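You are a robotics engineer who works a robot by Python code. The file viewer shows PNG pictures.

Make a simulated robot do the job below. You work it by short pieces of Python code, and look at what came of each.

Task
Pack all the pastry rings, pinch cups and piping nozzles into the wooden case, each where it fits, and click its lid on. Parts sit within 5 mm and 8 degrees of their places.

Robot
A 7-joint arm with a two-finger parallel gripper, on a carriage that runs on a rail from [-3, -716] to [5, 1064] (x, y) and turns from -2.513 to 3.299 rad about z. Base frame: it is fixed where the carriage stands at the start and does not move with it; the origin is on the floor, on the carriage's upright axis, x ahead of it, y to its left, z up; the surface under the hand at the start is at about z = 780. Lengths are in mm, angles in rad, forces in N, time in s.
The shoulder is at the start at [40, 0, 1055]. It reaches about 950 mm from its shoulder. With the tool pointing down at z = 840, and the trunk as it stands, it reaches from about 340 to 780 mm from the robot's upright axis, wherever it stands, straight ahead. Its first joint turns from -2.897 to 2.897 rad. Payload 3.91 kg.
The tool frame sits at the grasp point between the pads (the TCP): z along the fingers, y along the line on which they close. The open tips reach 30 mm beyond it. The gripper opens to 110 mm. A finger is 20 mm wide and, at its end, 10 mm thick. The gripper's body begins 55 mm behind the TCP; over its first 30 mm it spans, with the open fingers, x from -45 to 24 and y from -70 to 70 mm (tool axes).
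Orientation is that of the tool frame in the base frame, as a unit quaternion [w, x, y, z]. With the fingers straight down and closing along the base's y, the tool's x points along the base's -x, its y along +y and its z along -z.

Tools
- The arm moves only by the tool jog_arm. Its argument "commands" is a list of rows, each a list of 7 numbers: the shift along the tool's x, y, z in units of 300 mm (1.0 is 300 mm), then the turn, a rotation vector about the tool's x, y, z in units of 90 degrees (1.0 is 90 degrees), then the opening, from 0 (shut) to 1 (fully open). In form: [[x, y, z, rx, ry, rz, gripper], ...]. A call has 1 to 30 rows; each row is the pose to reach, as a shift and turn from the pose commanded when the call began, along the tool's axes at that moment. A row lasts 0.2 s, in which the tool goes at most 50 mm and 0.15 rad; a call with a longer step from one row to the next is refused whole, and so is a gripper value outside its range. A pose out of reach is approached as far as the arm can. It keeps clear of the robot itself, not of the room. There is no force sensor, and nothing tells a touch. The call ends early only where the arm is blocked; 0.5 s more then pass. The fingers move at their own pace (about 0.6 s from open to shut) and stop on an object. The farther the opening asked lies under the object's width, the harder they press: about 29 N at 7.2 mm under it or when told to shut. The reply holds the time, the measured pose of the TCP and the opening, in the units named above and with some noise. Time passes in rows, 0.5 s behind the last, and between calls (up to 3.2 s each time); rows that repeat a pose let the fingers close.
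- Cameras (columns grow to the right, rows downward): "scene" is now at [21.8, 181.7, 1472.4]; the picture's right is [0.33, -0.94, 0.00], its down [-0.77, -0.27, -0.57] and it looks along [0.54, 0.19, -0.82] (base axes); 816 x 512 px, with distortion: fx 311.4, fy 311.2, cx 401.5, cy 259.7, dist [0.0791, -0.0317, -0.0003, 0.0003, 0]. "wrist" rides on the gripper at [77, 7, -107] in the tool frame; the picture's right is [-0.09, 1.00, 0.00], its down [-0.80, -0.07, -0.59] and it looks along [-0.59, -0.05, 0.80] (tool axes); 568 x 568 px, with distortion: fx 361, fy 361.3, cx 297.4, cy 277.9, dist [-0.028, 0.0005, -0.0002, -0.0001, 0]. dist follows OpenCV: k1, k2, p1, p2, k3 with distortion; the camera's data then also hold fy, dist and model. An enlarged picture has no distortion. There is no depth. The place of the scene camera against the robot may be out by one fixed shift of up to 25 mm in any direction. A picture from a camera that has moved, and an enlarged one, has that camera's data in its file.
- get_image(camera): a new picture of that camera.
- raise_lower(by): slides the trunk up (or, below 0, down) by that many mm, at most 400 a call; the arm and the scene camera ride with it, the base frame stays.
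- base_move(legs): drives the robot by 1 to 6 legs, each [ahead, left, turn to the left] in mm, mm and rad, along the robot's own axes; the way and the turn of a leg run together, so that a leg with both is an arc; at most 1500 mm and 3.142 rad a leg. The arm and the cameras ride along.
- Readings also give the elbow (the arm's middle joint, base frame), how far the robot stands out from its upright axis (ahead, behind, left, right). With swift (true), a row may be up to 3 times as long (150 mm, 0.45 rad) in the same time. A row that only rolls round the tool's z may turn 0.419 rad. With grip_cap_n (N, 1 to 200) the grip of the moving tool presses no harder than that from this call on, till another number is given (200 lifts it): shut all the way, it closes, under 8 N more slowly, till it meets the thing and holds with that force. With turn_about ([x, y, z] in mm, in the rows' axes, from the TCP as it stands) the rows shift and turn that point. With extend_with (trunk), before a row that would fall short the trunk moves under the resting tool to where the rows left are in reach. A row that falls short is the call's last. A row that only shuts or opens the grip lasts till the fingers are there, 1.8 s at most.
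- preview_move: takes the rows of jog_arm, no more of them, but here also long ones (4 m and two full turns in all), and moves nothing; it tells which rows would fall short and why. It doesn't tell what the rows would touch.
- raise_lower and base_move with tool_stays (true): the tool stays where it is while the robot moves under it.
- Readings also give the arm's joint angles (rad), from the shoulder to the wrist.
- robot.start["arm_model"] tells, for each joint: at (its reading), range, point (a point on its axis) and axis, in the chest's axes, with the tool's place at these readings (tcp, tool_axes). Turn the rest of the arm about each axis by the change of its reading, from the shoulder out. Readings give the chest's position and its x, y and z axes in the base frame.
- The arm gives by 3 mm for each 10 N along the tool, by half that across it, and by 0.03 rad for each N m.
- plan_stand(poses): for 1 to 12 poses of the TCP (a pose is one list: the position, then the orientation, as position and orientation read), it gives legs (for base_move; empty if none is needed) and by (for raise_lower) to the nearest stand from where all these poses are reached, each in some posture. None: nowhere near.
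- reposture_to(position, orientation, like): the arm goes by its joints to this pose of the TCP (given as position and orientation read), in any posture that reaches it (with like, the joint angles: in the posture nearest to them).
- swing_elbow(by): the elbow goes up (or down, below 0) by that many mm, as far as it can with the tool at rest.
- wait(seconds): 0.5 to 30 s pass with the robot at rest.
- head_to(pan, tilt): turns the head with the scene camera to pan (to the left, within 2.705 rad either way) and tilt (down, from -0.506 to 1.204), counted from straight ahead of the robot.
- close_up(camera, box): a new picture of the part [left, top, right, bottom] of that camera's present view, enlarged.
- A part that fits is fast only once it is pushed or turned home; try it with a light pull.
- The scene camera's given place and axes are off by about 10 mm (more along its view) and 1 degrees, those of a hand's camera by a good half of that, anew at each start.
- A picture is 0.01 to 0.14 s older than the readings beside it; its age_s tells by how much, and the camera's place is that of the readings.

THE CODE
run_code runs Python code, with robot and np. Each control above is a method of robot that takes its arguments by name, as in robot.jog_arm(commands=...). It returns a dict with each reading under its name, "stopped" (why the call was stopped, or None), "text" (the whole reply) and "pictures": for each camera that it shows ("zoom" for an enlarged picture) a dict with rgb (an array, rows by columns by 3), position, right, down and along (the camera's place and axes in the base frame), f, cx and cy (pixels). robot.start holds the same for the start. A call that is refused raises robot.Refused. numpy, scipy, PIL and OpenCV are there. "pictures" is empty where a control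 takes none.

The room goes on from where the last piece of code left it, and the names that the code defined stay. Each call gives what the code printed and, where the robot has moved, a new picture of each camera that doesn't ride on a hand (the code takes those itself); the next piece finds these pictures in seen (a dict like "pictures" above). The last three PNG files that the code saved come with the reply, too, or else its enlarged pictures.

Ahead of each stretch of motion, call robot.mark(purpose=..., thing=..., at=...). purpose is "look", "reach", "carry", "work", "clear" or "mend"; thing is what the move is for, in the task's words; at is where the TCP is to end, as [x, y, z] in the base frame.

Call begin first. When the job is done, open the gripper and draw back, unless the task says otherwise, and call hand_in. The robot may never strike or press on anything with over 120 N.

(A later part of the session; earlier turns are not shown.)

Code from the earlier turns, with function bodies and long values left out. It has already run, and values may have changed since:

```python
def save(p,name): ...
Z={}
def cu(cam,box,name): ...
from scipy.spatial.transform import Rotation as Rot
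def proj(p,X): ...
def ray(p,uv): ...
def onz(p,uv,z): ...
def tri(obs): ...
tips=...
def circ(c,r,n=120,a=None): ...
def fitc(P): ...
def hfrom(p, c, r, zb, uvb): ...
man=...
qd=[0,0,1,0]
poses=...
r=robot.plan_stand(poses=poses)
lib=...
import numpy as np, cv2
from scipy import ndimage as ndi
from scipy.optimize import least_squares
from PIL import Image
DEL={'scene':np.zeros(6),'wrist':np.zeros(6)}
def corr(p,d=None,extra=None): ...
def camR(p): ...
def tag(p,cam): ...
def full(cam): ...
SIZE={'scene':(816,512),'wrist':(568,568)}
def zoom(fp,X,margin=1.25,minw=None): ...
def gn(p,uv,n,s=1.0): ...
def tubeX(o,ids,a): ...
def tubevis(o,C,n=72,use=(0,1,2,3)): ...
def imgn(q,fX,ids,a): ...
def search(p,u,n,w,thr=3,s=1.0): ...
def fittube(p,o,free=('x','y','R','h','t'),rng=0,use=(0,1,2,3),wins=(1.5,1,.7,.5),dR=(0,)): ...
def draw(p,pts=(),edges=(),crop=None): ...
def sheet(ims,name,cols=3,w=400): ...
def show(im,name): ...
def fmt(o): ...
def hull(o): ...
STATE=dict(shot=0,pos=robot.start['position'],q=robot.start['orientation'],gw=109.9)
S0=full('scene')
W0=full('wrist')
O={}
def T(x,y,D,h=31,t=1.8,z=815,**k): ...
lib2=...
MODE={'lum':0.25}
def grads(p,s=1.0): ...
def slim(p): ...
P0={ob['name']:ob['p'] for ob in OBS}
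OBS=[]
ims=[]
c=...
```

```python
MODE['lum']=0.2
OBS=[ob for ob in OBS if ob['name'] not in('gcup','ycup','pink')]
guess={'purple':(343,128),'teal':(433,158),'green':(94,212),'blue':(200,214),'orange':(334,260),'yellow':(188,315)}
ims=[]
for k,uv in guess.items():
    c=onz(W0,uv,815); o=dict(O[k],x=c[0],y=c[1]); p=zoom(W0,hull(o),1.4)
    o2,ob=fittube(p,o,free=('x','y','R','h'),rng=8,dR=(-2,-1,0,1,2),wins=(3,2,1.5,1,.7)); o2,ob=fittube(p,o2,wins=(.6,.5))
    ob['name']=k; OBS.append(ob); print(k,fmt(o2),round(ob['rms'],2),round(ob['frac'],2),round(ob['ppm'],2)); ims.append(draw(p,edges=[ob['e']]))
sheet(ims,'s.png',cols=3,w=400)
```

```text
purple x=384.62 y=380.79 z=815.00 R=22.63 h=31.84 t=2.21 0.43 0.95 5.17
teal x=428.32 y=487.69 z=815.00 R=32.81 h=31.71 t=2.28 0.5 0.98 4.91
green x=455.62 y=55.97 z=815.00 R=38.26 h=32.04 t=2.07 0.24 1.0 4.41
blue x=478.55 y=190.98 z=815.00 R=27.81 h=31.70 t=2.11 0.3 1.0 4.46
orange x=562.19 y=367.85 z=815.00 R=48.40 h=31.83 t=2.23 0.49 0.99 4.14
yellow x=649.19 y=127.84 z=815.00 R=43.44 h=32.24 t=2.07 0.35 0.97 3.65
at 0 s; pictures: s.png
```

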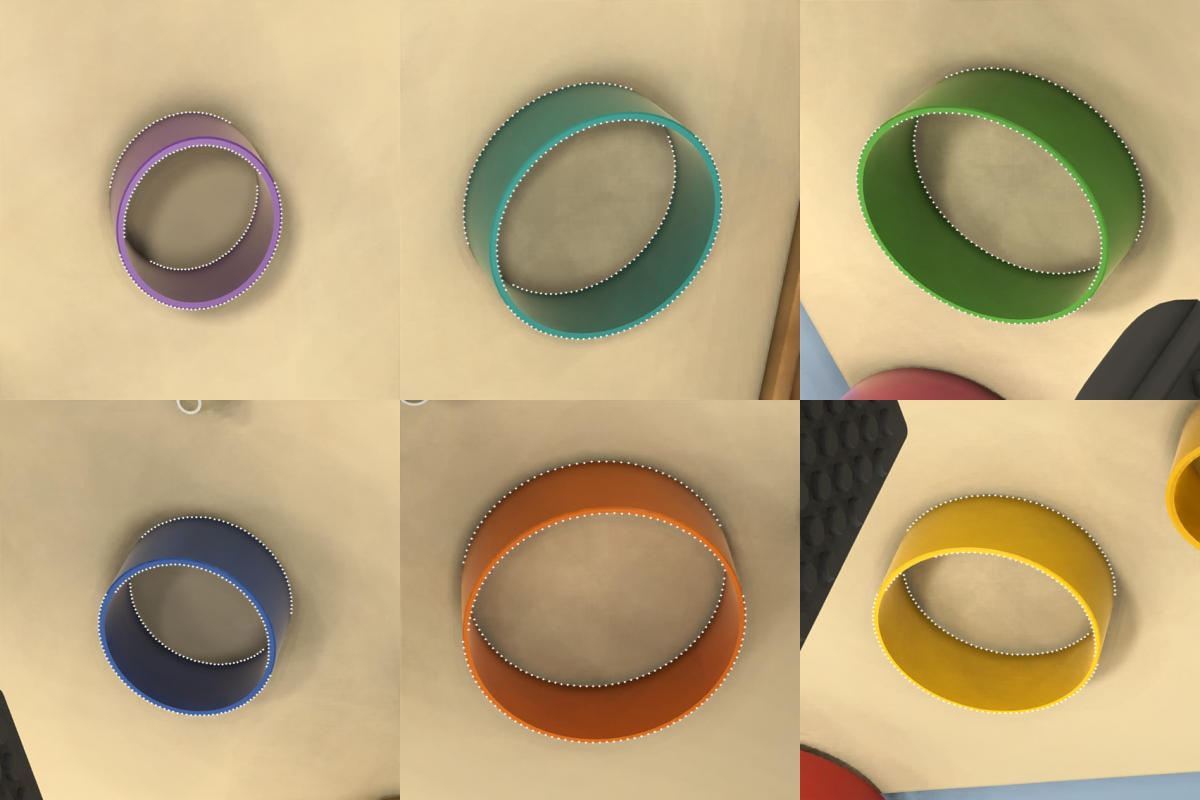

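```python
lib3=r'''
RINGS=['purple','blue','teal','green','yellow','orange','red']
G={'zr':815.,'hr':31.,'tr':2.}
EXT={}
MODELS={}
def modelX(o,ids,a): return MODELS[o['type']](o,ids,a) if 'type' in o else tubeX(o,ids,a)
def bundle(OBS,free,tie,priors={},sp=0.4,sr=0.8,verbose=True,cams=('scene','wrist')):
    # free: list of (name,key); tie: {(name,key):Gkey}
    names=sorted({ob['name'] for ob in OBS}); free=[f for f in free if f[0] in names]
    gk=sorted({v for k,v in tie.items() if k[0] in names})
    shots=sorted({(ob['p']['cam'],ob['p']['shot']) for ob in OBS})
    x0=np.r_[DEL['scene'],DEL['wrist'],[G[k] for k in gk],[O[n][k] for n,k in free],np.concatenate([EXT.get(s,np.zeros(6)) for s in shots])]
    n1=12+len(gk); n2=n1+len(free)
    def unpack(x):
        D={'scene':x[:6],'wrist':x[6:12]}; g=dict(zip(gk,x[12:n1])); oo={n:dict(O[n]) for n in names}
        for (n,k),v in zip(free,x[n1:n2]): oo[n][k]=v
        for (n,k),v in tie.items():
            if n in oo: oo[n][k]=g[v]
        return D,g,oo,{s:x[n2+6*i:n2+6*i+6] for i,s in enumerate(shots)}
    def one(ob,D,oo,E):
        p=ob['p']; q=corr(p,D[p['cam']],E[(p['cam'],p['shot'])]); o=oo[ob['name']]
        return ((proj(q,modelX(o,ob['ids'],ob['a']))-ob['e'])*ob['n']).sum(1)
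    def f(x):
        D,g,oo,E=unpack(x); r=[]
        for ob in OBS:
            e=one(ob,D,oo,E); e=e/np.sqrt(1+(e/1.5)**2)**.5; r.append(e*ob.get('w',1)/0.5*np.sqrt(min(1,10/len(e))))
        r+=[D['scene']/[15,15,20,17,17,17],D['wrist']/[5,5,6,9,9,9]]+[E[s]/[sp,sp,sp,sr,sr,sr] for s in shots]
        for k,(m,s) in priors.items():
            if isinstance(k,str):
                if k in g: r.append([(g[k]-m)/s])
            elif k[0] in oo: r.append([(oo[k[0]][k[1]]-m)/s])
        return np.concatenate(r)
    s=least_squares(f,x0,method='lm'); D,g,oo,E=unpack(s.x)
    sd=np.sqrt(np.diag(np.linalg.pinv(s.jac.T@s.jac)))
    DEL.update(D); G.update(g); O.update(oo); EXT.update(E)
    if verbose:
        print('scene',D['scene'],sd[:6]); print('wrist',D['wrist'],sd[6:12]); print({k:(round(g[k],2),round(sd[12+i],2)) for i,k in enumerate(gk)})
        for n in names: print(n,fmt(O[n]),'sd',np.array([sd[n1+i] for i,ff in enumerate(free) if ff[0]==n]))
        for s_ in shots: print(s_,E[s_],'rms',np.array([np.sqrt(np.mean(one(ob,D,oo,E)**2)) for ob in OBS if (ob['p']['cam'],ob['p']['shot'])==s_]))
'''
exec(lib3)
FREE=[(n,k) for n in RINGS for k in 'xyR']+[('red','z'),('red','tx'),('red','ty')]
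TIE={(n,k):k+'r' for n in RINGS for k in 'zht' if (n,k)!=('red','z')}
PRI={('red','z'):(810,10)}
bundle(OBS,FREE,TIE,PRI)
```

```text
scene [ -8.33  13.12 -18.61   0.91   7.06 -20.38] [ 5.48  5.06 11.62  1.47  4.69  6.46]
wrist [-0.06  0.82  3.45  2.1   4.74  4.  ] [4.77 4.76 5.46 1.51 4.73 6.3 ]
{'hr': (np.float64(32.0), np.float64(0.78)), 'tr': (np.float64(2.15), np.float64(0.08)), 'zr': (np.float64(812.4), np.float64(10.14))}
blue x=480.13 y=193.71 z=812.40 R=27.73 h=32.00 t=2.15 sd [7.48 6.08 0.69]
green x=456.75 y=59.58 z=812.40 R=38.05 h=32.00 t=2.15 sd [7.31 8.31 0.94]
orange x=564.31 y=370.30 z=812.40 R=48.38 h=32.00 t=2.15 sd [9.03 5.49 1.19]
purple x=386.81 y=383.28 z=812.40 R=22.63 h=32.00 t=2.15 sd [5.99 5.1  0.56]
red x=772.71 y=-11.54 z=815.26 R=52.74 h=32.00 t=2.15 tx=73.63 ty=167.26 sd [12.98 10.14  1.22  9.21  4.11  4.11]
teal x=430.83 y=490.56 z=812.40 R=32.87 h=32.00 t=2.15 sd [6.72 6.41 0.81]
yellow x=649.66 y=131.07 z=812.40 R=43.19 h=32.00 t=2.15 sd [10.94  7.5   1.07]
('scene', 0) [-0.01  0.    0.   -0.04 -0.03  0.02] rms [0.24 0.2  0.25 0.47 0.23 0.34 0.24]
('wrist', 0) [ 0.01 -0.   -0.01  0.05  0.01 -0.  ] rms [0.22 0.28 0.27 0.3  0.25 0.34]
at 0 s; pictures: none, as the robot has not moved
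```

```python
for n in 'abcdefg': Z[n]=tag(Z[n],'scene')
for n in ['w0a','w0b','w0c']: Z[n]=tag(Z[n],'wrist')
Z['pink0']=P0['pink'];Z['gcup0']=P0['gcup'];Z['ycup0']=P0['ycup']
def wz(uv,name):
    u,v=uv; l=int(np.clip(u-47,0,473)); t=int(np.clip(v-47,0,473))
    Z[name]=tag(robot.close_up(camera='wrist',box=[l,t,l+95,t+95])['pictures']['zoom'],'wrist')
for n,uv in {'L3':(122,75),'S4':(88,139),'S3':(204,154),'L2':(289,190),'L1':(394,236),'S1':(419,289),'ycup':(250,277),'gcup':(10,140),'pink':(72,272)}.items(): wz(uv,'w0'+n)
LOG=[]
def upd(r):
    STATE.update(shot=STATE['shot']+1,pos=np.array(r['position']),q=np.array(r['orientation']),gw=r['grip_width'],r=r); LOG.append(r)
    print('t',r['time_s'],'pos',r['position'],'q',r['orientation'],'gw',r['grip_width'],'stopped',r['stopped'],'j',r['joint angles'])
    return r
robot.mark(purpose='reach',thing='purple pastry ring',at=[349,332,1138])
r=upd(robot.base_move(legs=[[0,350,0]],tool_stays=True)); print(r['text'])
S1=full('scene'); W1=full('wrist'); show(W1['rgb'],'w.png')
```

```text
t 7.5 pos [348.4, 329.1, 1136.5] q [0.001, 0.001, 1.0, 0.0] gw 109.9 stopped None j [0.145, -0.213, 0.077, 2.145, 0.017, 1.208, -0.075]
time_s: 7.5
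position: [348.4, 329.1, 1136.5]
orientation: [0.001, 0.001, 1.0, 0.0]
grip_width: 109.9
joint angles: [0.145, -0.213, 0.077, 2.145, 0.017, 1.208, -0.075]
elbow: [-0.7, 356.9, 1435.4]
trunk travel left (down, up): [-500.0, 90.0]
robot x, y, heading: [4.0, 348.3, -0.001]
stands out: [391.0, 209.0, 928.0, 1273.0]
chest position: [1.8, 347.4, 1054.3]
chest axes: [[1.0, -0.0008, 0.0], [0.0008, 1.0, 0.0001], [0.0, -0.0001, 1.0]]
head pan, tilt: [0.34, 0.965]
at 8 s; pictures: scene, w.png
```

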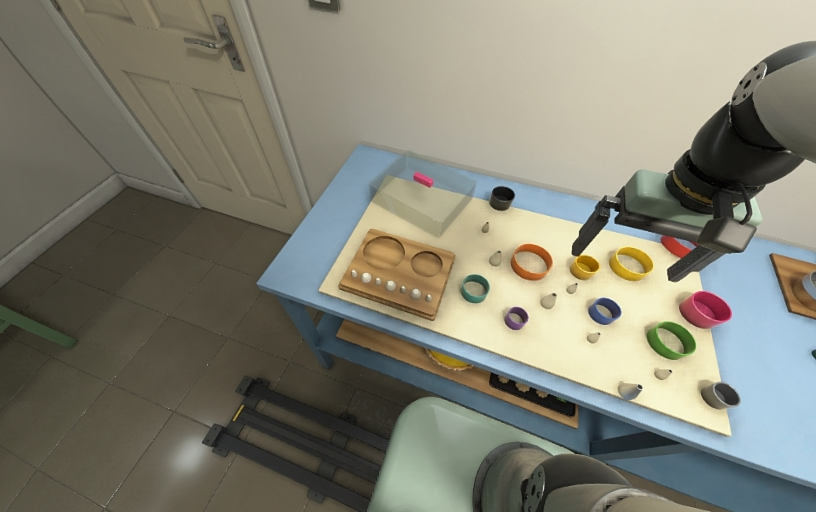

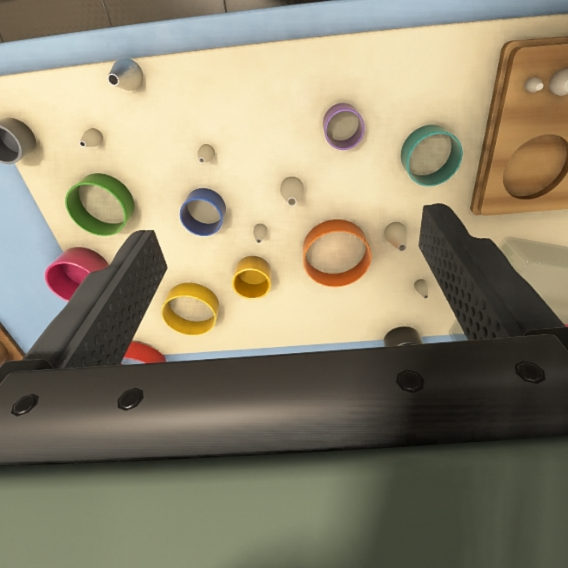

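```python
def measure(fp,names,rng=4,add=True,fn='s.png',verbose=True,minfrac=0.6,free=('x','y','R','h'),margin=1.3):
    ims=[];out={}
    for k in names:
        o=O[k]; uv=proj(corr(fp),hull(o)); W,H=SIZE[fp['cam']]; c=uv.mean(0)
        if not(0<c[0]<W and 0<c[1]<H): print(k,'out of view'); continue
        p=zoom(fp,hull(o),margin)
        o2,ob=fittube(p,o,free=('x','y'),rng=rng,wins=(1.2,.8)); o2,ob=fittube(p,o2,free=free,wins=(.6,.5))
        ob['name']=k; ims.append(draw(p,edges=[ob['e']])); slim(p); out[k]=(o2,ob)
        if verbose: print(k,fmt(o2),'d',np.array([o2['x']-o['x'],o2['y']-o['y']]),round(ob['rms'],2),round(ob['frac'],2),round(ob['ppm'],2))
        if add and ob['frac']>minfrac: OBS.append(ob)
    if fn and ims: sheet(ims,fn,cols=min(3,len(ims)),w=400)
    return out
measure(S1,RINGS[:6],rng=12)
measure(W1,RINGS[:6],fn=None)
bundle(OBS,FREE,TIE,PRI)
```

```text
purple x=389.28 y=372.33 z=812.40 R=22.55 h=32.05 t=2.15 d [  2.47 -10.96] 0.22 1.0 2.52
blue x=482.67 y=182.58 z=812.40 R=27.67 h=32.04 t=2.15 d [  2.54 -11.13] 0.22 1.0 2.49
teal x=433.33 y=479.67 z=812.40 R=32.87 h=31.95 t=2.15 d [  2.5 -10.9] 0.18 0.97 2.39
green x=459.35 y=48.34 z=812.40 R=38.01 h=32.14 t=2.15 d [  2.6  -11.24] 0.25 1.0 2.65
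yellow x=652.24 y=119.86 z=812.40 R=43.17 h=32.11 t=2.15 d [  2.58 -11.21] 0.37 0.99 2.28
orange x=566.92 y=359.13 z=812.40 R=48.35 h=31.98 t=2.15 d [  2.61 -11.17] 0.23 0.99 2.23
purple x=386.39 y=382.47 z=812.40 R=22.65 h=32.20 t=2.15 d [-0.42 -0.82] 0.21 0.96 5.13
blue x=479.77 y=192.85 z=812.40 R=27.72 h=31.84 t=2.15 d [-0.36 -0.86] 0.28 1.0 4.48
teal x=430.31 y=489.74 z=812.40 R=32.89 h=31.97 t=2.15 d [-0.52 -0.83] 0.3 1.0 4.86
green x=456.64 y=58.56 z=812.40 R=38.11 h=32.06 t=2.15 d [-0.11 -1.02] 0.25 1.0 4.48
yellow x=649.52 y=130.34 z=812.40 R=43.25 h=32.21 t=2.15 d [-0.14 -0.73] 0.35 0.99 3.67
orange x=563.73 y=369.54 z=812.40 R=48.34 h=32.03 t=2.15 d [-0.58 -0.76] 0.32 1.0 4.18
scene [-11.3   11.39  -6.14   1.16  10.51 -14.59] [4.85 4.67 5.33 0.98 1.16 1.55]
wrist [-0.61 -0.45  4.9   1.71  1.32 10.35] [4.75 4.62 5.32 1.03 1.35 1.67]
{'hr': (np.float64(31.07), np.float64(0.1)), 'tr': (np.float64(2.07), np.float64(0.04)), 'zr': (np.float64(823.61), np.float64(4.91))}
blue x=472.66 y=196.17 z=823.61 R=26.86 h=31.07 t=2.07 sd [5.14 4.79 0.06]
green x=449.10 y=66.34 z=823.61 R=36.88 h=31.07 t=2.07 sd [5.16 4.81 0.08]
orange x=555.50 y=366.82 z=823.61 R=46.90 h=31.07 t=2.07 sd [5.15 4.8  0.1 ]
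purple x=383.49 y=380.62 z=823.61 R=21.94 h=31.07 t=2.07 sd [5.12 4.77 0.05]
red x=757.96 y=-5.48 z=823.68 R=51.34 h=31.07 t=2.07 tx=75.43 ty=167.28 sd [7.04 5.06 0.43 5.86 3.78 3.95]
teal x=426.93 y=484.38 z=823.61 R=31.89 h=31.07 t=2.07 sd [5.13 4.78 0.07]
yellow x=636.61 y=134.36 z=823.61 R=41.87 h=31.07 t=2.07 sd [5.19 4.83 0.09]
('scene', 0) [ 0.04 -0.02 -0.   -0.09  0.03 -0.03] rms [0.25 0.21 0.27 0.47 0.23 0.36 0.24]
('scene', 1) [-0.05  0.02  0.    0.05 -0.06  0.1 ] rms [0.32 0.26 0.21 0.31 0.39 0.3 ]
('wrist', 0) [-0.04 -0.29  0.07 -0.48  0.47  0.23] rms [0.21 0.29 0.27 0.32 0.27 0.34]
('wrist', 1) [ 0.05  0.28 -0.09  0.54 -0.47 -0.29] rms [0.22 0.32 0.31 0.27 0.4  0.29]
at 8 s; pictures: s.png
```

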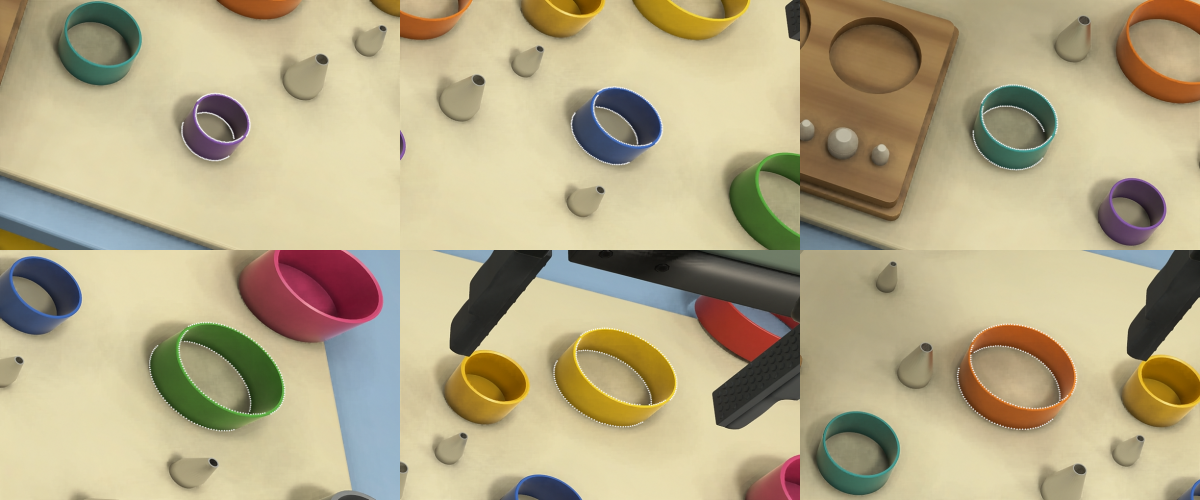

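```python
def Rq(q): return Rot.from_quat([q[1],q[2],q[3],q[0]]).as_matrix()
def t2w(X,pos=None,q=None): return np.asarray(X,float)@Rq(STATE['q'] if q is None else q).T+(STATE['pos'] if pos is None else pos)
def fing(s,gw): return np.array([[x,s*(gw/2+y),z] for x in(-10,10) for y in (0,10) for z in (30,0)])
ims=[]
for s in(-1,1):
    for fp in (W1,S1):
        X=t2w(fing(s,109.9)); p=zoom(fp,X,1.6); Z['fin%d%s'%(s,fp['cam'])]=p
        im=draw(p,pts=[X]); 
        if fp is S1:
            c=proj(corr(p),X).mean(0).astype(int); l,t=max(0,c[0]-142),max(0,c[1]-142); im=cv2.resize(im[t:t+284,l:l+284],None,fx=2,fy=2,interpolation=cv2.INTER_CUBIC); print(s,l,t)
        ims.append((255*(im/255.)**0.55).astype('uint8'))
sheet(ims,'s.png',cols=2,w=568)
```

```text
-1 264 113
1 270 112
at 8 s; pictures: s.png
```

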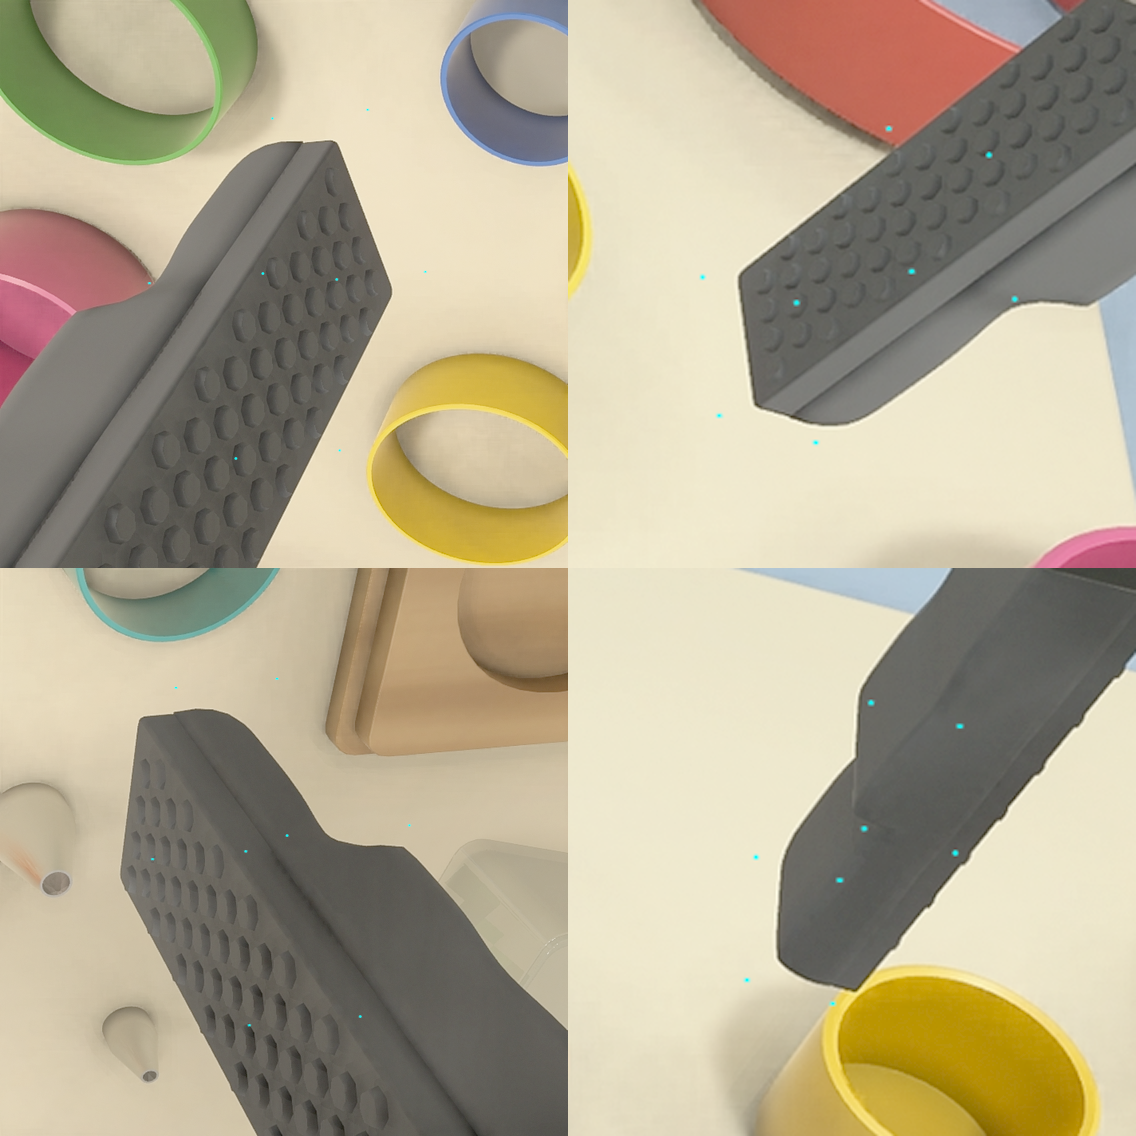

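```python
def cx(p): return corr(p,None,EXT.get((p['cam'],p['shot'])))
def w2t(X,pos=None,q=None): return (np.asarray(X,float)-(STATE['pos'] if pos is None else pos))@Rq(STATE['q'] if q is None else q)
up=lambda uv,l,t:((uv[0]+.5)/2-.5+l,(uv[1]+.5)/2-.5+t)
FT={'A-':((335,140.5),up((187.5,406),264,113),-1),'B-':((392.5,293),up((169.5,275),264,113),-1),'A+':((139,148.5),up((289,423),270,112),1)}
for k,(a,b,s) in FT.items():
    X,e=tri([(cx(Z['fin%dwrist'%s]),a),(cx(Z['fin%dscene'%s]),b)]); print(k,w2t(X),np.array(e))
# wrist only: rays in the tool frame, cut with planes y=+-w
for k,(a,s) in {'A-':((335,140.5),-1),'B-':((392.5,293),-1),'A+':((139,148.5),1),'B+':((120.5,309),1)}.items():
    p=corr(Z['fin%dwrist'%s]); C=w2t(p['position']); d=ray(p,a)[0]@Rq(STATE['q']); print(k,C,[C+d*(z-C[2])/d[2] for z in (26,30,34)])
```

```text
A- [  6.46 -59.51  30.82] [0.07 0.07]
B- [-13.49 -60.02  31.79] [0.16 0.16]
A+ [ 6.88 52.05 30.3 ] [0.07 0.07]
A- [  73.42    6.32 -103.14] [array([  8.82, -57.43,  26.  ]), array([  6.82, -59.4 ,  30.  ]), array([  4.82, -61.37,  34.  ])]
B- [  73.42    6.32 -103.14] [array([ -9.88, -57.38,  26.  ]), array([-12.46, -59.36,  30.  ]), array([-15.04, -61.33,  34.  ])]
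A+ [  73.42    6.32 -103.14] [array([ 9.13, 50.27, 26.  ]), array([ 7.14, 51.63, 30.  ]), array([ 5.15, 52.99, 34.  ])]
B+ [  73.42    6.32 -103.14] [array([-9.47, 50.38, 26.  ]), array([-12.04,  51.75,  30.  ]), array([-14.61,  53.11,  34.  ])]
at 8 s; pictures: none, as the robot has not moved
```

```python
FOBS=[(Z['fin-1wrist'],(335,140.5),(9.85,-55.85,30)),(Z['fin-1wrist'],(392.5,293),(-9.85,-55.85,30)),(Z['fin1wrist'],(139,148.5),(9.85,55.85,30)),(Z['fin1wrist'],(120.5,309),(-9.85,55.85,30))]
def fres(D): return np.concatenate([(proj(corr(p,D['wrist']),t2w(X,p['piv'],p['q']))[0]-uv)/2.5 for p,uv,X in FOBS])
lib3=lib3.replace("        for k,(m,s) in priors.items():","        r.append(fres(D))\n        for k,(m,s) in priors.items():")
_G,_E=G,EXT; exec(lib3); G,EXT=_G,_E
bundle(OBS,FREE,TIE,PRI); print(fres(DEL)*2.5)
def sz(box,name):
    Z[name]=tag(robot.close_up(camera='scene',box=box)['pictures']['zoom'],'scene'); show(Z[name]['rgb'],name+'.png')
sz([325,225,473,320],'case1'); sz([358,145,506,238],'lid1'); sz([450,178,586,263],'blk1')
```

```text
scene [-16.22  12.16  -7.69   1.17  10.94 -13.81] [0.8  0.74 0.84 0.98 1.07 1.31]
wrist [ 3.05 -2.73  2.19  1.73  0.78 11.32] [0.24 0.21 0.36 1.03 1.21 1.34]
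{'hr': (np.float64(31.07), np.float64(0.1)), 'tr': (np.float64(2.07), np.float64(0.04)), 'zr': (np.float64(824.42), np.float64(0.89))}
blue x=469.40 y=199.96 z=824.42 R=26.86 h=31.07 t=2.07 sd [0.63 0.49 0.06]
green x=445.71 y=70.16 z=824.42 R=36.87 h=31.07 t=2.07 sd [0.69 0.67 0.08]
orange x=552.42 y=370.52 z=824.42 R=46.90 h=31.07 t=2.07 sd [0.73 0.48 0.1 ]
purple x=380.43 y=384.49 z=824.42 R=21.94 h=31.07 t=2.07 sd [0.49 0.38 0.05]
red x=754.72 y=-2.02 z=824.26 R=51.36 h=31.07 t=2.07 tx=75.71 ty=167.34 sd [4.91 1.58 0.42 4.32 3.78 3.94]
teal x=423.98 y=488.21 z=824.42 R=31.89 h=31.07 t=2.07 sd [0.58 0.48 0.07]
yellow x=633.28 y=137.99 z=824.42 R=41.86 h=31.07 t=2.07 sd [0.93 0.7  0.09]
('scene', 0) [-0.08 -0.02 -0.03 -0.08  0.08 -0.11] rms [0.25 0.21 0.27 0.48 0.24 0.36 0.24]
('scene', 1) [ 0.06  0.02  0.03  0.08 -0.12  0.01] rms [0.33 0.26 0.21 0.31 0.39 0.3 ]
('wrist', 0) [-0.03 -0.29  0.07 -0.54  0.48  0.31] rms [0.21 0.29 0.27 0.32 0.27 0.34]
('wrist', 1) [ 0.05  0.28 -0.09  0.47 -0.46 -0.2 ] rms [0.22 0.32 0.31 0.28 0.4  0.29]
[-0.18 -2.19  0.49  0.29  0.54 -0.59 -0.76  2.61]
at 8 s; pictures: case1.png, lid1.png, blk1.png
```

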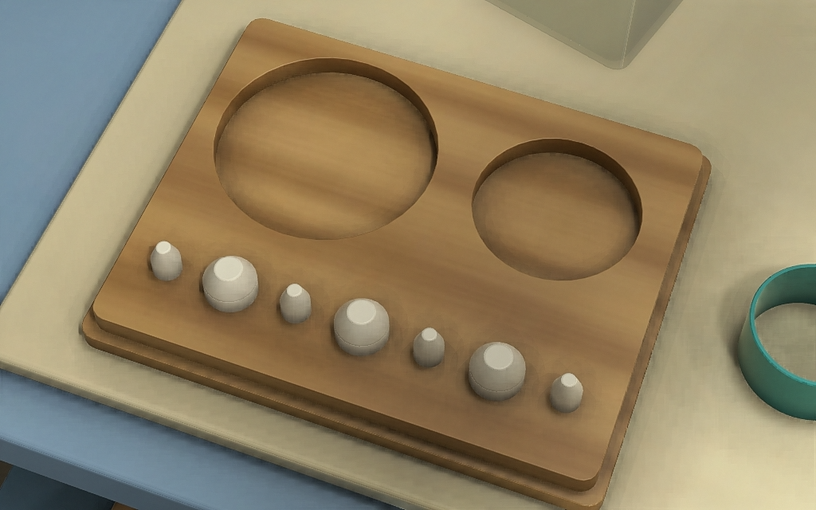

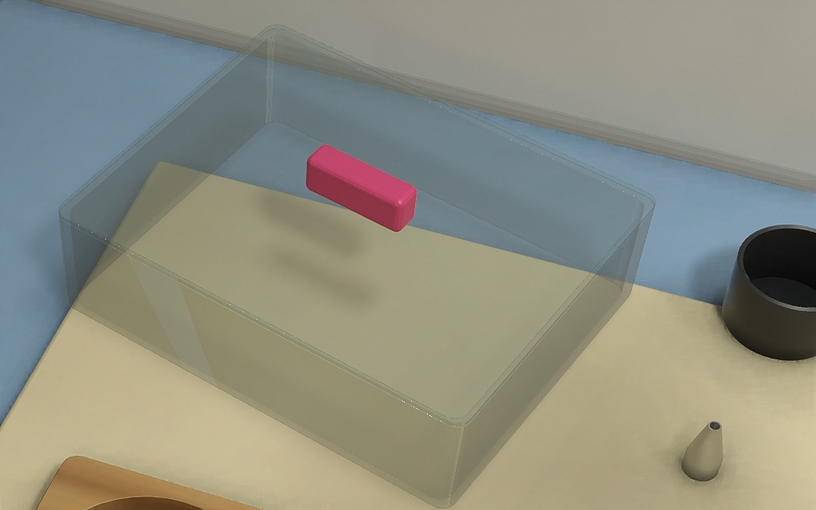

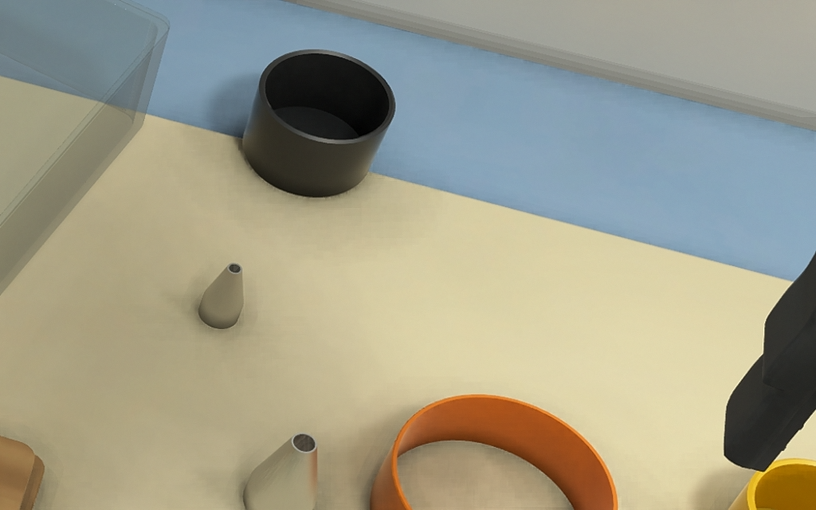

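```python
pa=[(128,248.5),(189.5,268.5),(253,289.5),(316,309.5),(381.5,331.5),(446,353),(513,375)]
pb=[(163,247),(228,268),(294,289.5),(361,311),(429.5,334),(498.5,356),(568.5,379.5)]
PEG=[]
for a,b in zip(pa,pb):
    X,e=tri([(cx(Z['a']),a),(cx(Z['case1']),b)]); PEG.append(X); print('peg',X,np.array(e))
for k,o in tips.items():
    X,e=tri([(cx(Z[n]),uv) for n,uv in o]); print(k,X,np.array(e))
print('S1',tri([(cx(Z['c']),(190.5,156)),(cx(Z['blk1']),(235,268)),(cx(Z['w0b']),(383,454))]))
print('L1',tri([(cx(Z['c']),(197,301)),(cx(Z['blk1']),(304.5,443)),(cx(Z['w0b']),(336,357))]))
for z in (812,816,820,824):
  for n,k,pts in [('a','W1',[(221,190),(375,73),(463,140),(310,247),(270,103)]),('case1','W1',[(214,157),(328,57),(438,145),(324,239)]),('a','W2',[(477,232),(580,152),(658,208),(555,287)]),('case1','W2',[(472,202),(553,138),(642,213),(562,280)])]:
    c,r=fitc(onz(cx(Z[n]),pts,z)); print(z,n,k,c,round(2*r,1))
print('black',[ (fitc(onz(cx(Z['blk1']),[(259,86),(317,49),(396,104),(338,143)],z))) for z in (828,832)])
```

```text
peg [355.08 777.97 831.43] [0.03 0.03]
peg [354.74 745.78 831.91] [0.05 0.05]
peg [354.91 713.93 831.22] [0.11 0.11]
peg [354.5  681.75 832.09] [0.06 0.06]
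peg [354.33 649.51 831.59] [0.04 0.04]
peg [353.85 617.54 832.24] [0.23 0.23]
peg [353.8  585.62 831.72] [0.12 0.12]
L1 [531.64 455.08 838.66] [0.32 0.32]
L2 [453.87 317.89 836.89] [0.05 0.05]
L3 [305.1  154.74 836.23] [0.17 0.17]
S1 [629.76 500.31 826.69] [0.06 0.06]
S2 [510.89 267.51 824.46] [0.11 0.11]
S3 [397.78 219.2  824.32] [0.14 0.14]
S4 [364.82  89.32 824.28] [0.12 0.12]
peg7 [352.88 584.75 833.19] [0.06 0.06]
peg6 [353.57 617.72 832.46] [0.34 0.34]
S1 (array([630.71, 500.76, 825.65]), [np.float64(0.08222171923699184), np.float64(0.012029119656788299), np.float64(0.07748950854776258)])
L1 (array([532.05, 455.31, 837.94]), [np.float64(0.38915618143407343), np.float64(0.18586232027303384), np.float64(0.2689616410870578)])
812 a W1 [447.34 737.26] 110.0
812 case1 W1 [447.49 735.87] 109.6
812 a W2 [451.41 620.31] 81.5
812 case1 W2 [451.67 619.27] 81.4
816 a W1 [444.64 733.96] 109.3
816 case1 W1 [444.81 734.67] 108.9
816 a W2 [448.69 617.72] 81.0
816 case1 W2 [448.96 618.78] 80.9
820 a W1 [441.95 730.65] 108.7
820 case1 W1 [442.12 733.48] 108.3
820 a W2 [445.97 615.12] 80.5
820 case1 W2 [446.25 618.3 ] 80.4
824 a W1 [439.25 727.35] 108.0
824 case1 W1 [439.44 732.29] 107.6
824 a W2 [443.25 612.53] 80.0
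824 case1 W2 [443.54 617.81] 79.9
black [(array([757.16, 479.67]), np.float64(33.1717549990846)), (array([752.48, 480.03]), np.float64(32.96565581748035))]
at 8 s; pictures: none, as the robot has not moved
```

```python
def multifit(ps,o,free,use=(0,1,2,3),wins=(2,1.2,.8,.6),lum=.2,vis=None,fX=None):
    o=dict(o); MODE['lum']=lum; vis=vis or (lambda o,C:tubevis(o,C,120,use)); fX=fX or tubeX
    qs=[cx(p) for p in ps]
    for w in wins:
        D=[]
        for p,q in zip(ps,qs):
            C=q['position']; ppm=q['f']/((np.array([o['x'],o['y'],o['z']])-C)@camR(q)[:,2])
            ids,a=vis(o,C); u,n=imgn(q,lambda i,a:fX(o,i,a),ids,a); e,ok=search(p,u,n,max(w*ppm,1.5),thr=1.0)
            D.append(dict(p=p,q=q,ids=ids[ok],a=a[ok],n=n[ok],e=e[ok],ppm=ppm,N=len(ok)))
        x0=np.array([o[k] for k in free],float)
        def f(x):
            oo={**o,**dict(zip(free,x))}
            return np.concatenate([((proj(d['q'],fX(oo,d['ids'],d['a']))-d['e'])*d['n']).sum(1) for d in D if len(d['e'])]+[(x-x0)*.05])
        s=least_squares(f,x0,loss='cauchy',f_scale=max(.3*w*D[0]['ppm'],.5)); o.update(zip(free,s.x))
    for d in D:
        r=((proj(d['q'],fX(o,d['ids'],d['a']))-d['e'])*d['n']).sum(1); k=np.abs(r)<1.5
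        for kk in('ids','a','n','e'): d[kk]=d[kk][k]
        d['frac']=k.sum()/d['N']; d['rms']=np.sqrt(np.mean(r[k]**2)) if k.any() else 9; slim(d['p'])
    MODE['lum']=.2
    return o,D
def cropd(d,o,m=20):
    q=d['q']; im=draw(d['p'],edges=[d['e']]); u=proj(q,hull(o)); lo=np.maximum(u.min(0)-m,0).astype(int); hi=(u.max(0)+m).astype(int)
    return im[lo[1]:hi[1],lo[0]:hi[0]]
ims=[]
O['W1']=T(446,735.3,109.5,h=10,t=0.,z=814.3,all=True); O['W2']=T(450.2,619,81.2,h=10,t=0.,z=814.3,all=True)
for k,ps in {'W1':['a','case1'],'W2':['a','case1','w0c']}.items():
    o,D=multifit([Z[n] for n in ps],O[k],('x','y','z','R','h'),use=(1,3),lum=1.); O[k]=o; print(k,fmt(o),[(round(d['rms'],2),round(d['frac'],2)) for d in D]); ims+=[cropd(d,o) for d in D]
def init(n,pts,z):
    c,r=fitc(onz(cx(Z[n]),pts,z)); return c,r
c,r=init('c',man['ycup'][1],829); O['ycup']=T(c[0],c[1],2*r,h=36,t=3.,z=829,b=3.,all=True)
c,r=init('e',man['gcup'][1],826); O['gcup']=T(c[0],c[1],2*r,h=33,t=3.,z=826,b=3.,all=True)
c,r=init('d',[(488,425),(555,378),(675,468),(600,385)],833); O['pink']=T(c[0],c[1],76,h=40,t=3.,z=833,b=3.,all=True)
O['black']=T(752.5,480,66,h=38,t=3.,z=832,b=3.,all=True)
for k in('pink','ycup','gcup'): Z[k+'1']=zoom(S1,hull(O[k]))
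for k,ps in {'ycup':['ycup0','ycup1','w0ycup'],'gcup':['gcup0','gcup1'],'pink':['pink0','pink1'],'black':['blk1']}.items():
    print(k,fmt(O[k]))
    ims+=[cropd(dict(p=Z[n],q=cx(Z[n]),e=proj(cx(Z[n]),np.r_[circ([O[k]['x'],O[k]['y'],O[k]['z']],O[k]['R'],24),circ([O[k]['x'],O[k]['y'],793.4],O[k]['R'],24)])),O[k]) for n in ps]
sheet(ims,'s.png',cols=4,w=380)
```

```text
W1 x=445.44 y=735.16 z=814.34 R=54.57 h=11.51 t=0.00 all=1.00 [(np.float64(0.35), np.float64(0.99)), (np.float64(0.37), np.float64(0.99))]
W2 x=449.75 y=619.07 z=814.34 R=40.57 h=11.41 t=0.00 all=1.00 [(np.float64(0.29), np.float64(1.0)), (np.float64(0.23), np.float64(0.96)), (np.float64(0.31), np.float64(0.99))]
ycup x=578.25 y=246.21 z=829.00 R=27.95 h=36.00 t=3.00 b=3.00 all=1.00
gcup x=353.76 y=-4.65 z=826.00 R=22.98 h=33.00 t=3.00 b=3.00 all=1.00
pink x=548.97 y=-5.19 z=833.00 R=38.00 h=40.00 t=3.00 b=3.00 all=1.00
black x=752.50 y=480.00 z=832.00 R=33.00 h=38.00 t=3.00 b=3.00 all=1.00
at 8 s; pictures: s.png
```

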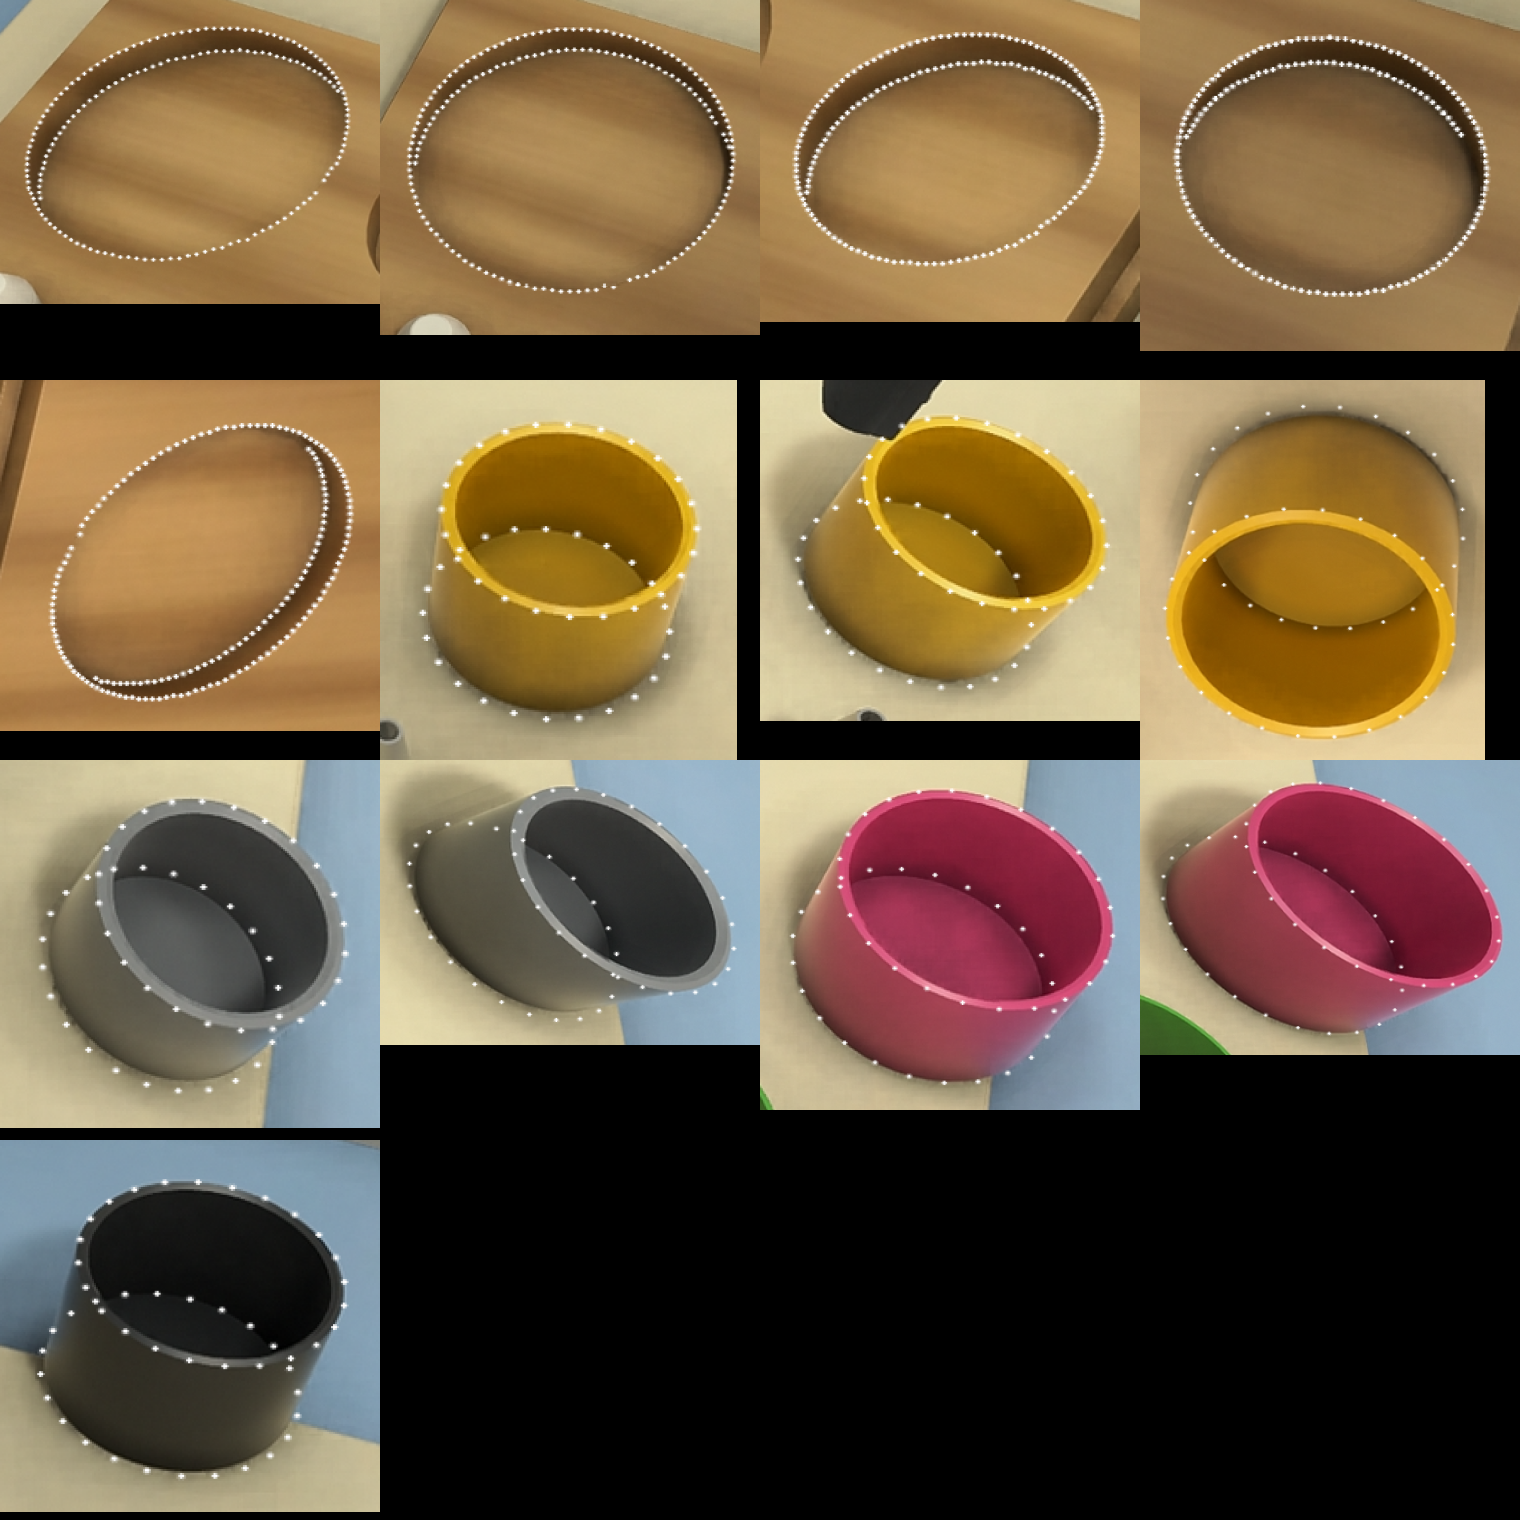

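```python
ims=[]
for k,ps in {'ycup':['ycup0','ycup1','w0ycup'],'gcup':['gcup0','gcup1','w0gcup'],'pink':['pink0','pink1','w0pink'],'black':['blk1']}.items():
    o,D=multifit([Z[n] for n in ps],O[k],('x','y','R','t')+(('z',) if k!='black' else ()),use=(0,1),lum=.7,wins=(1.2,1,.8,.6))
    o['h']=o['z']-793.4
    o,D2=multifit([Z[n] for n in ps],o,('b',),use=(3,),lum=1.,wins=(2,1.5,1))
    O[k]=o; print(k,fmt(o),[(round(d['rms'],2),round(d['frac'],2)) for d in D+D2]); 
    for d,d2 in zip(D,D2): d['e']=np.r_[d['e'],d2['e']]
    ims+=[cropd(d,o) for d in D]
sheet(ims,'s.png',cols=4,w=380)
```

```text
ycup x=578.87 y=246.32 z=828.66 R=27.97 h=35.26 t=3.02 b=2.09 all=1.00 [(np.float64(0.4), np.float64(1.0)), (np.float64(0.4), np.float64(0.98)), (np.float64(0.25), np.float64(1.0)), (np.float64(0.29), np.float64(1.0)), (np.float64(0.39), np.float64(1.0)), (np.float64(0.66), np.float64(1.0))]
gcup x=354.37 y=-4.50 z=825.48 R=22.97 h=32.08 t=3.02 b=1.89 all=1.00 [(np.float64(0.2), np.float64(1.0)), (np.float64(0.42), np.float64(0.99)), (np.float64(0.37), np.float64(0.44)), (np.float64(0.74), np.float64(1.0)), (np.float64(0.55), np.float64(1.0)), (np.float64(0.4), np.float64(0.59))]
pink x=547.28 y=-4.46 z=834.81 R=37.96 h=41.41 t=2.99 b=2.49 all=1.00 [(np.float64(0.36), np.float64(1.0)), (np.float64(0.3), np.float64(1.0)), (np.float64(0.39), np.float64(0.61)), (np.float64(0.47), np.float64(1.0)), (np.float64(0.28), np.float64(1.0)), (np.float64(0.51), np.float64(0.65))]
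black x=752.17 y=480.40 z=832.00 R=32.97 h=38.60 t=3.01 b=2.88 all=1.00 [(np.float64(0.25), np.float64(1.0)), (np.float64(0.25), np.float64(1.0))]
at 8 s; pictures: s.png
```

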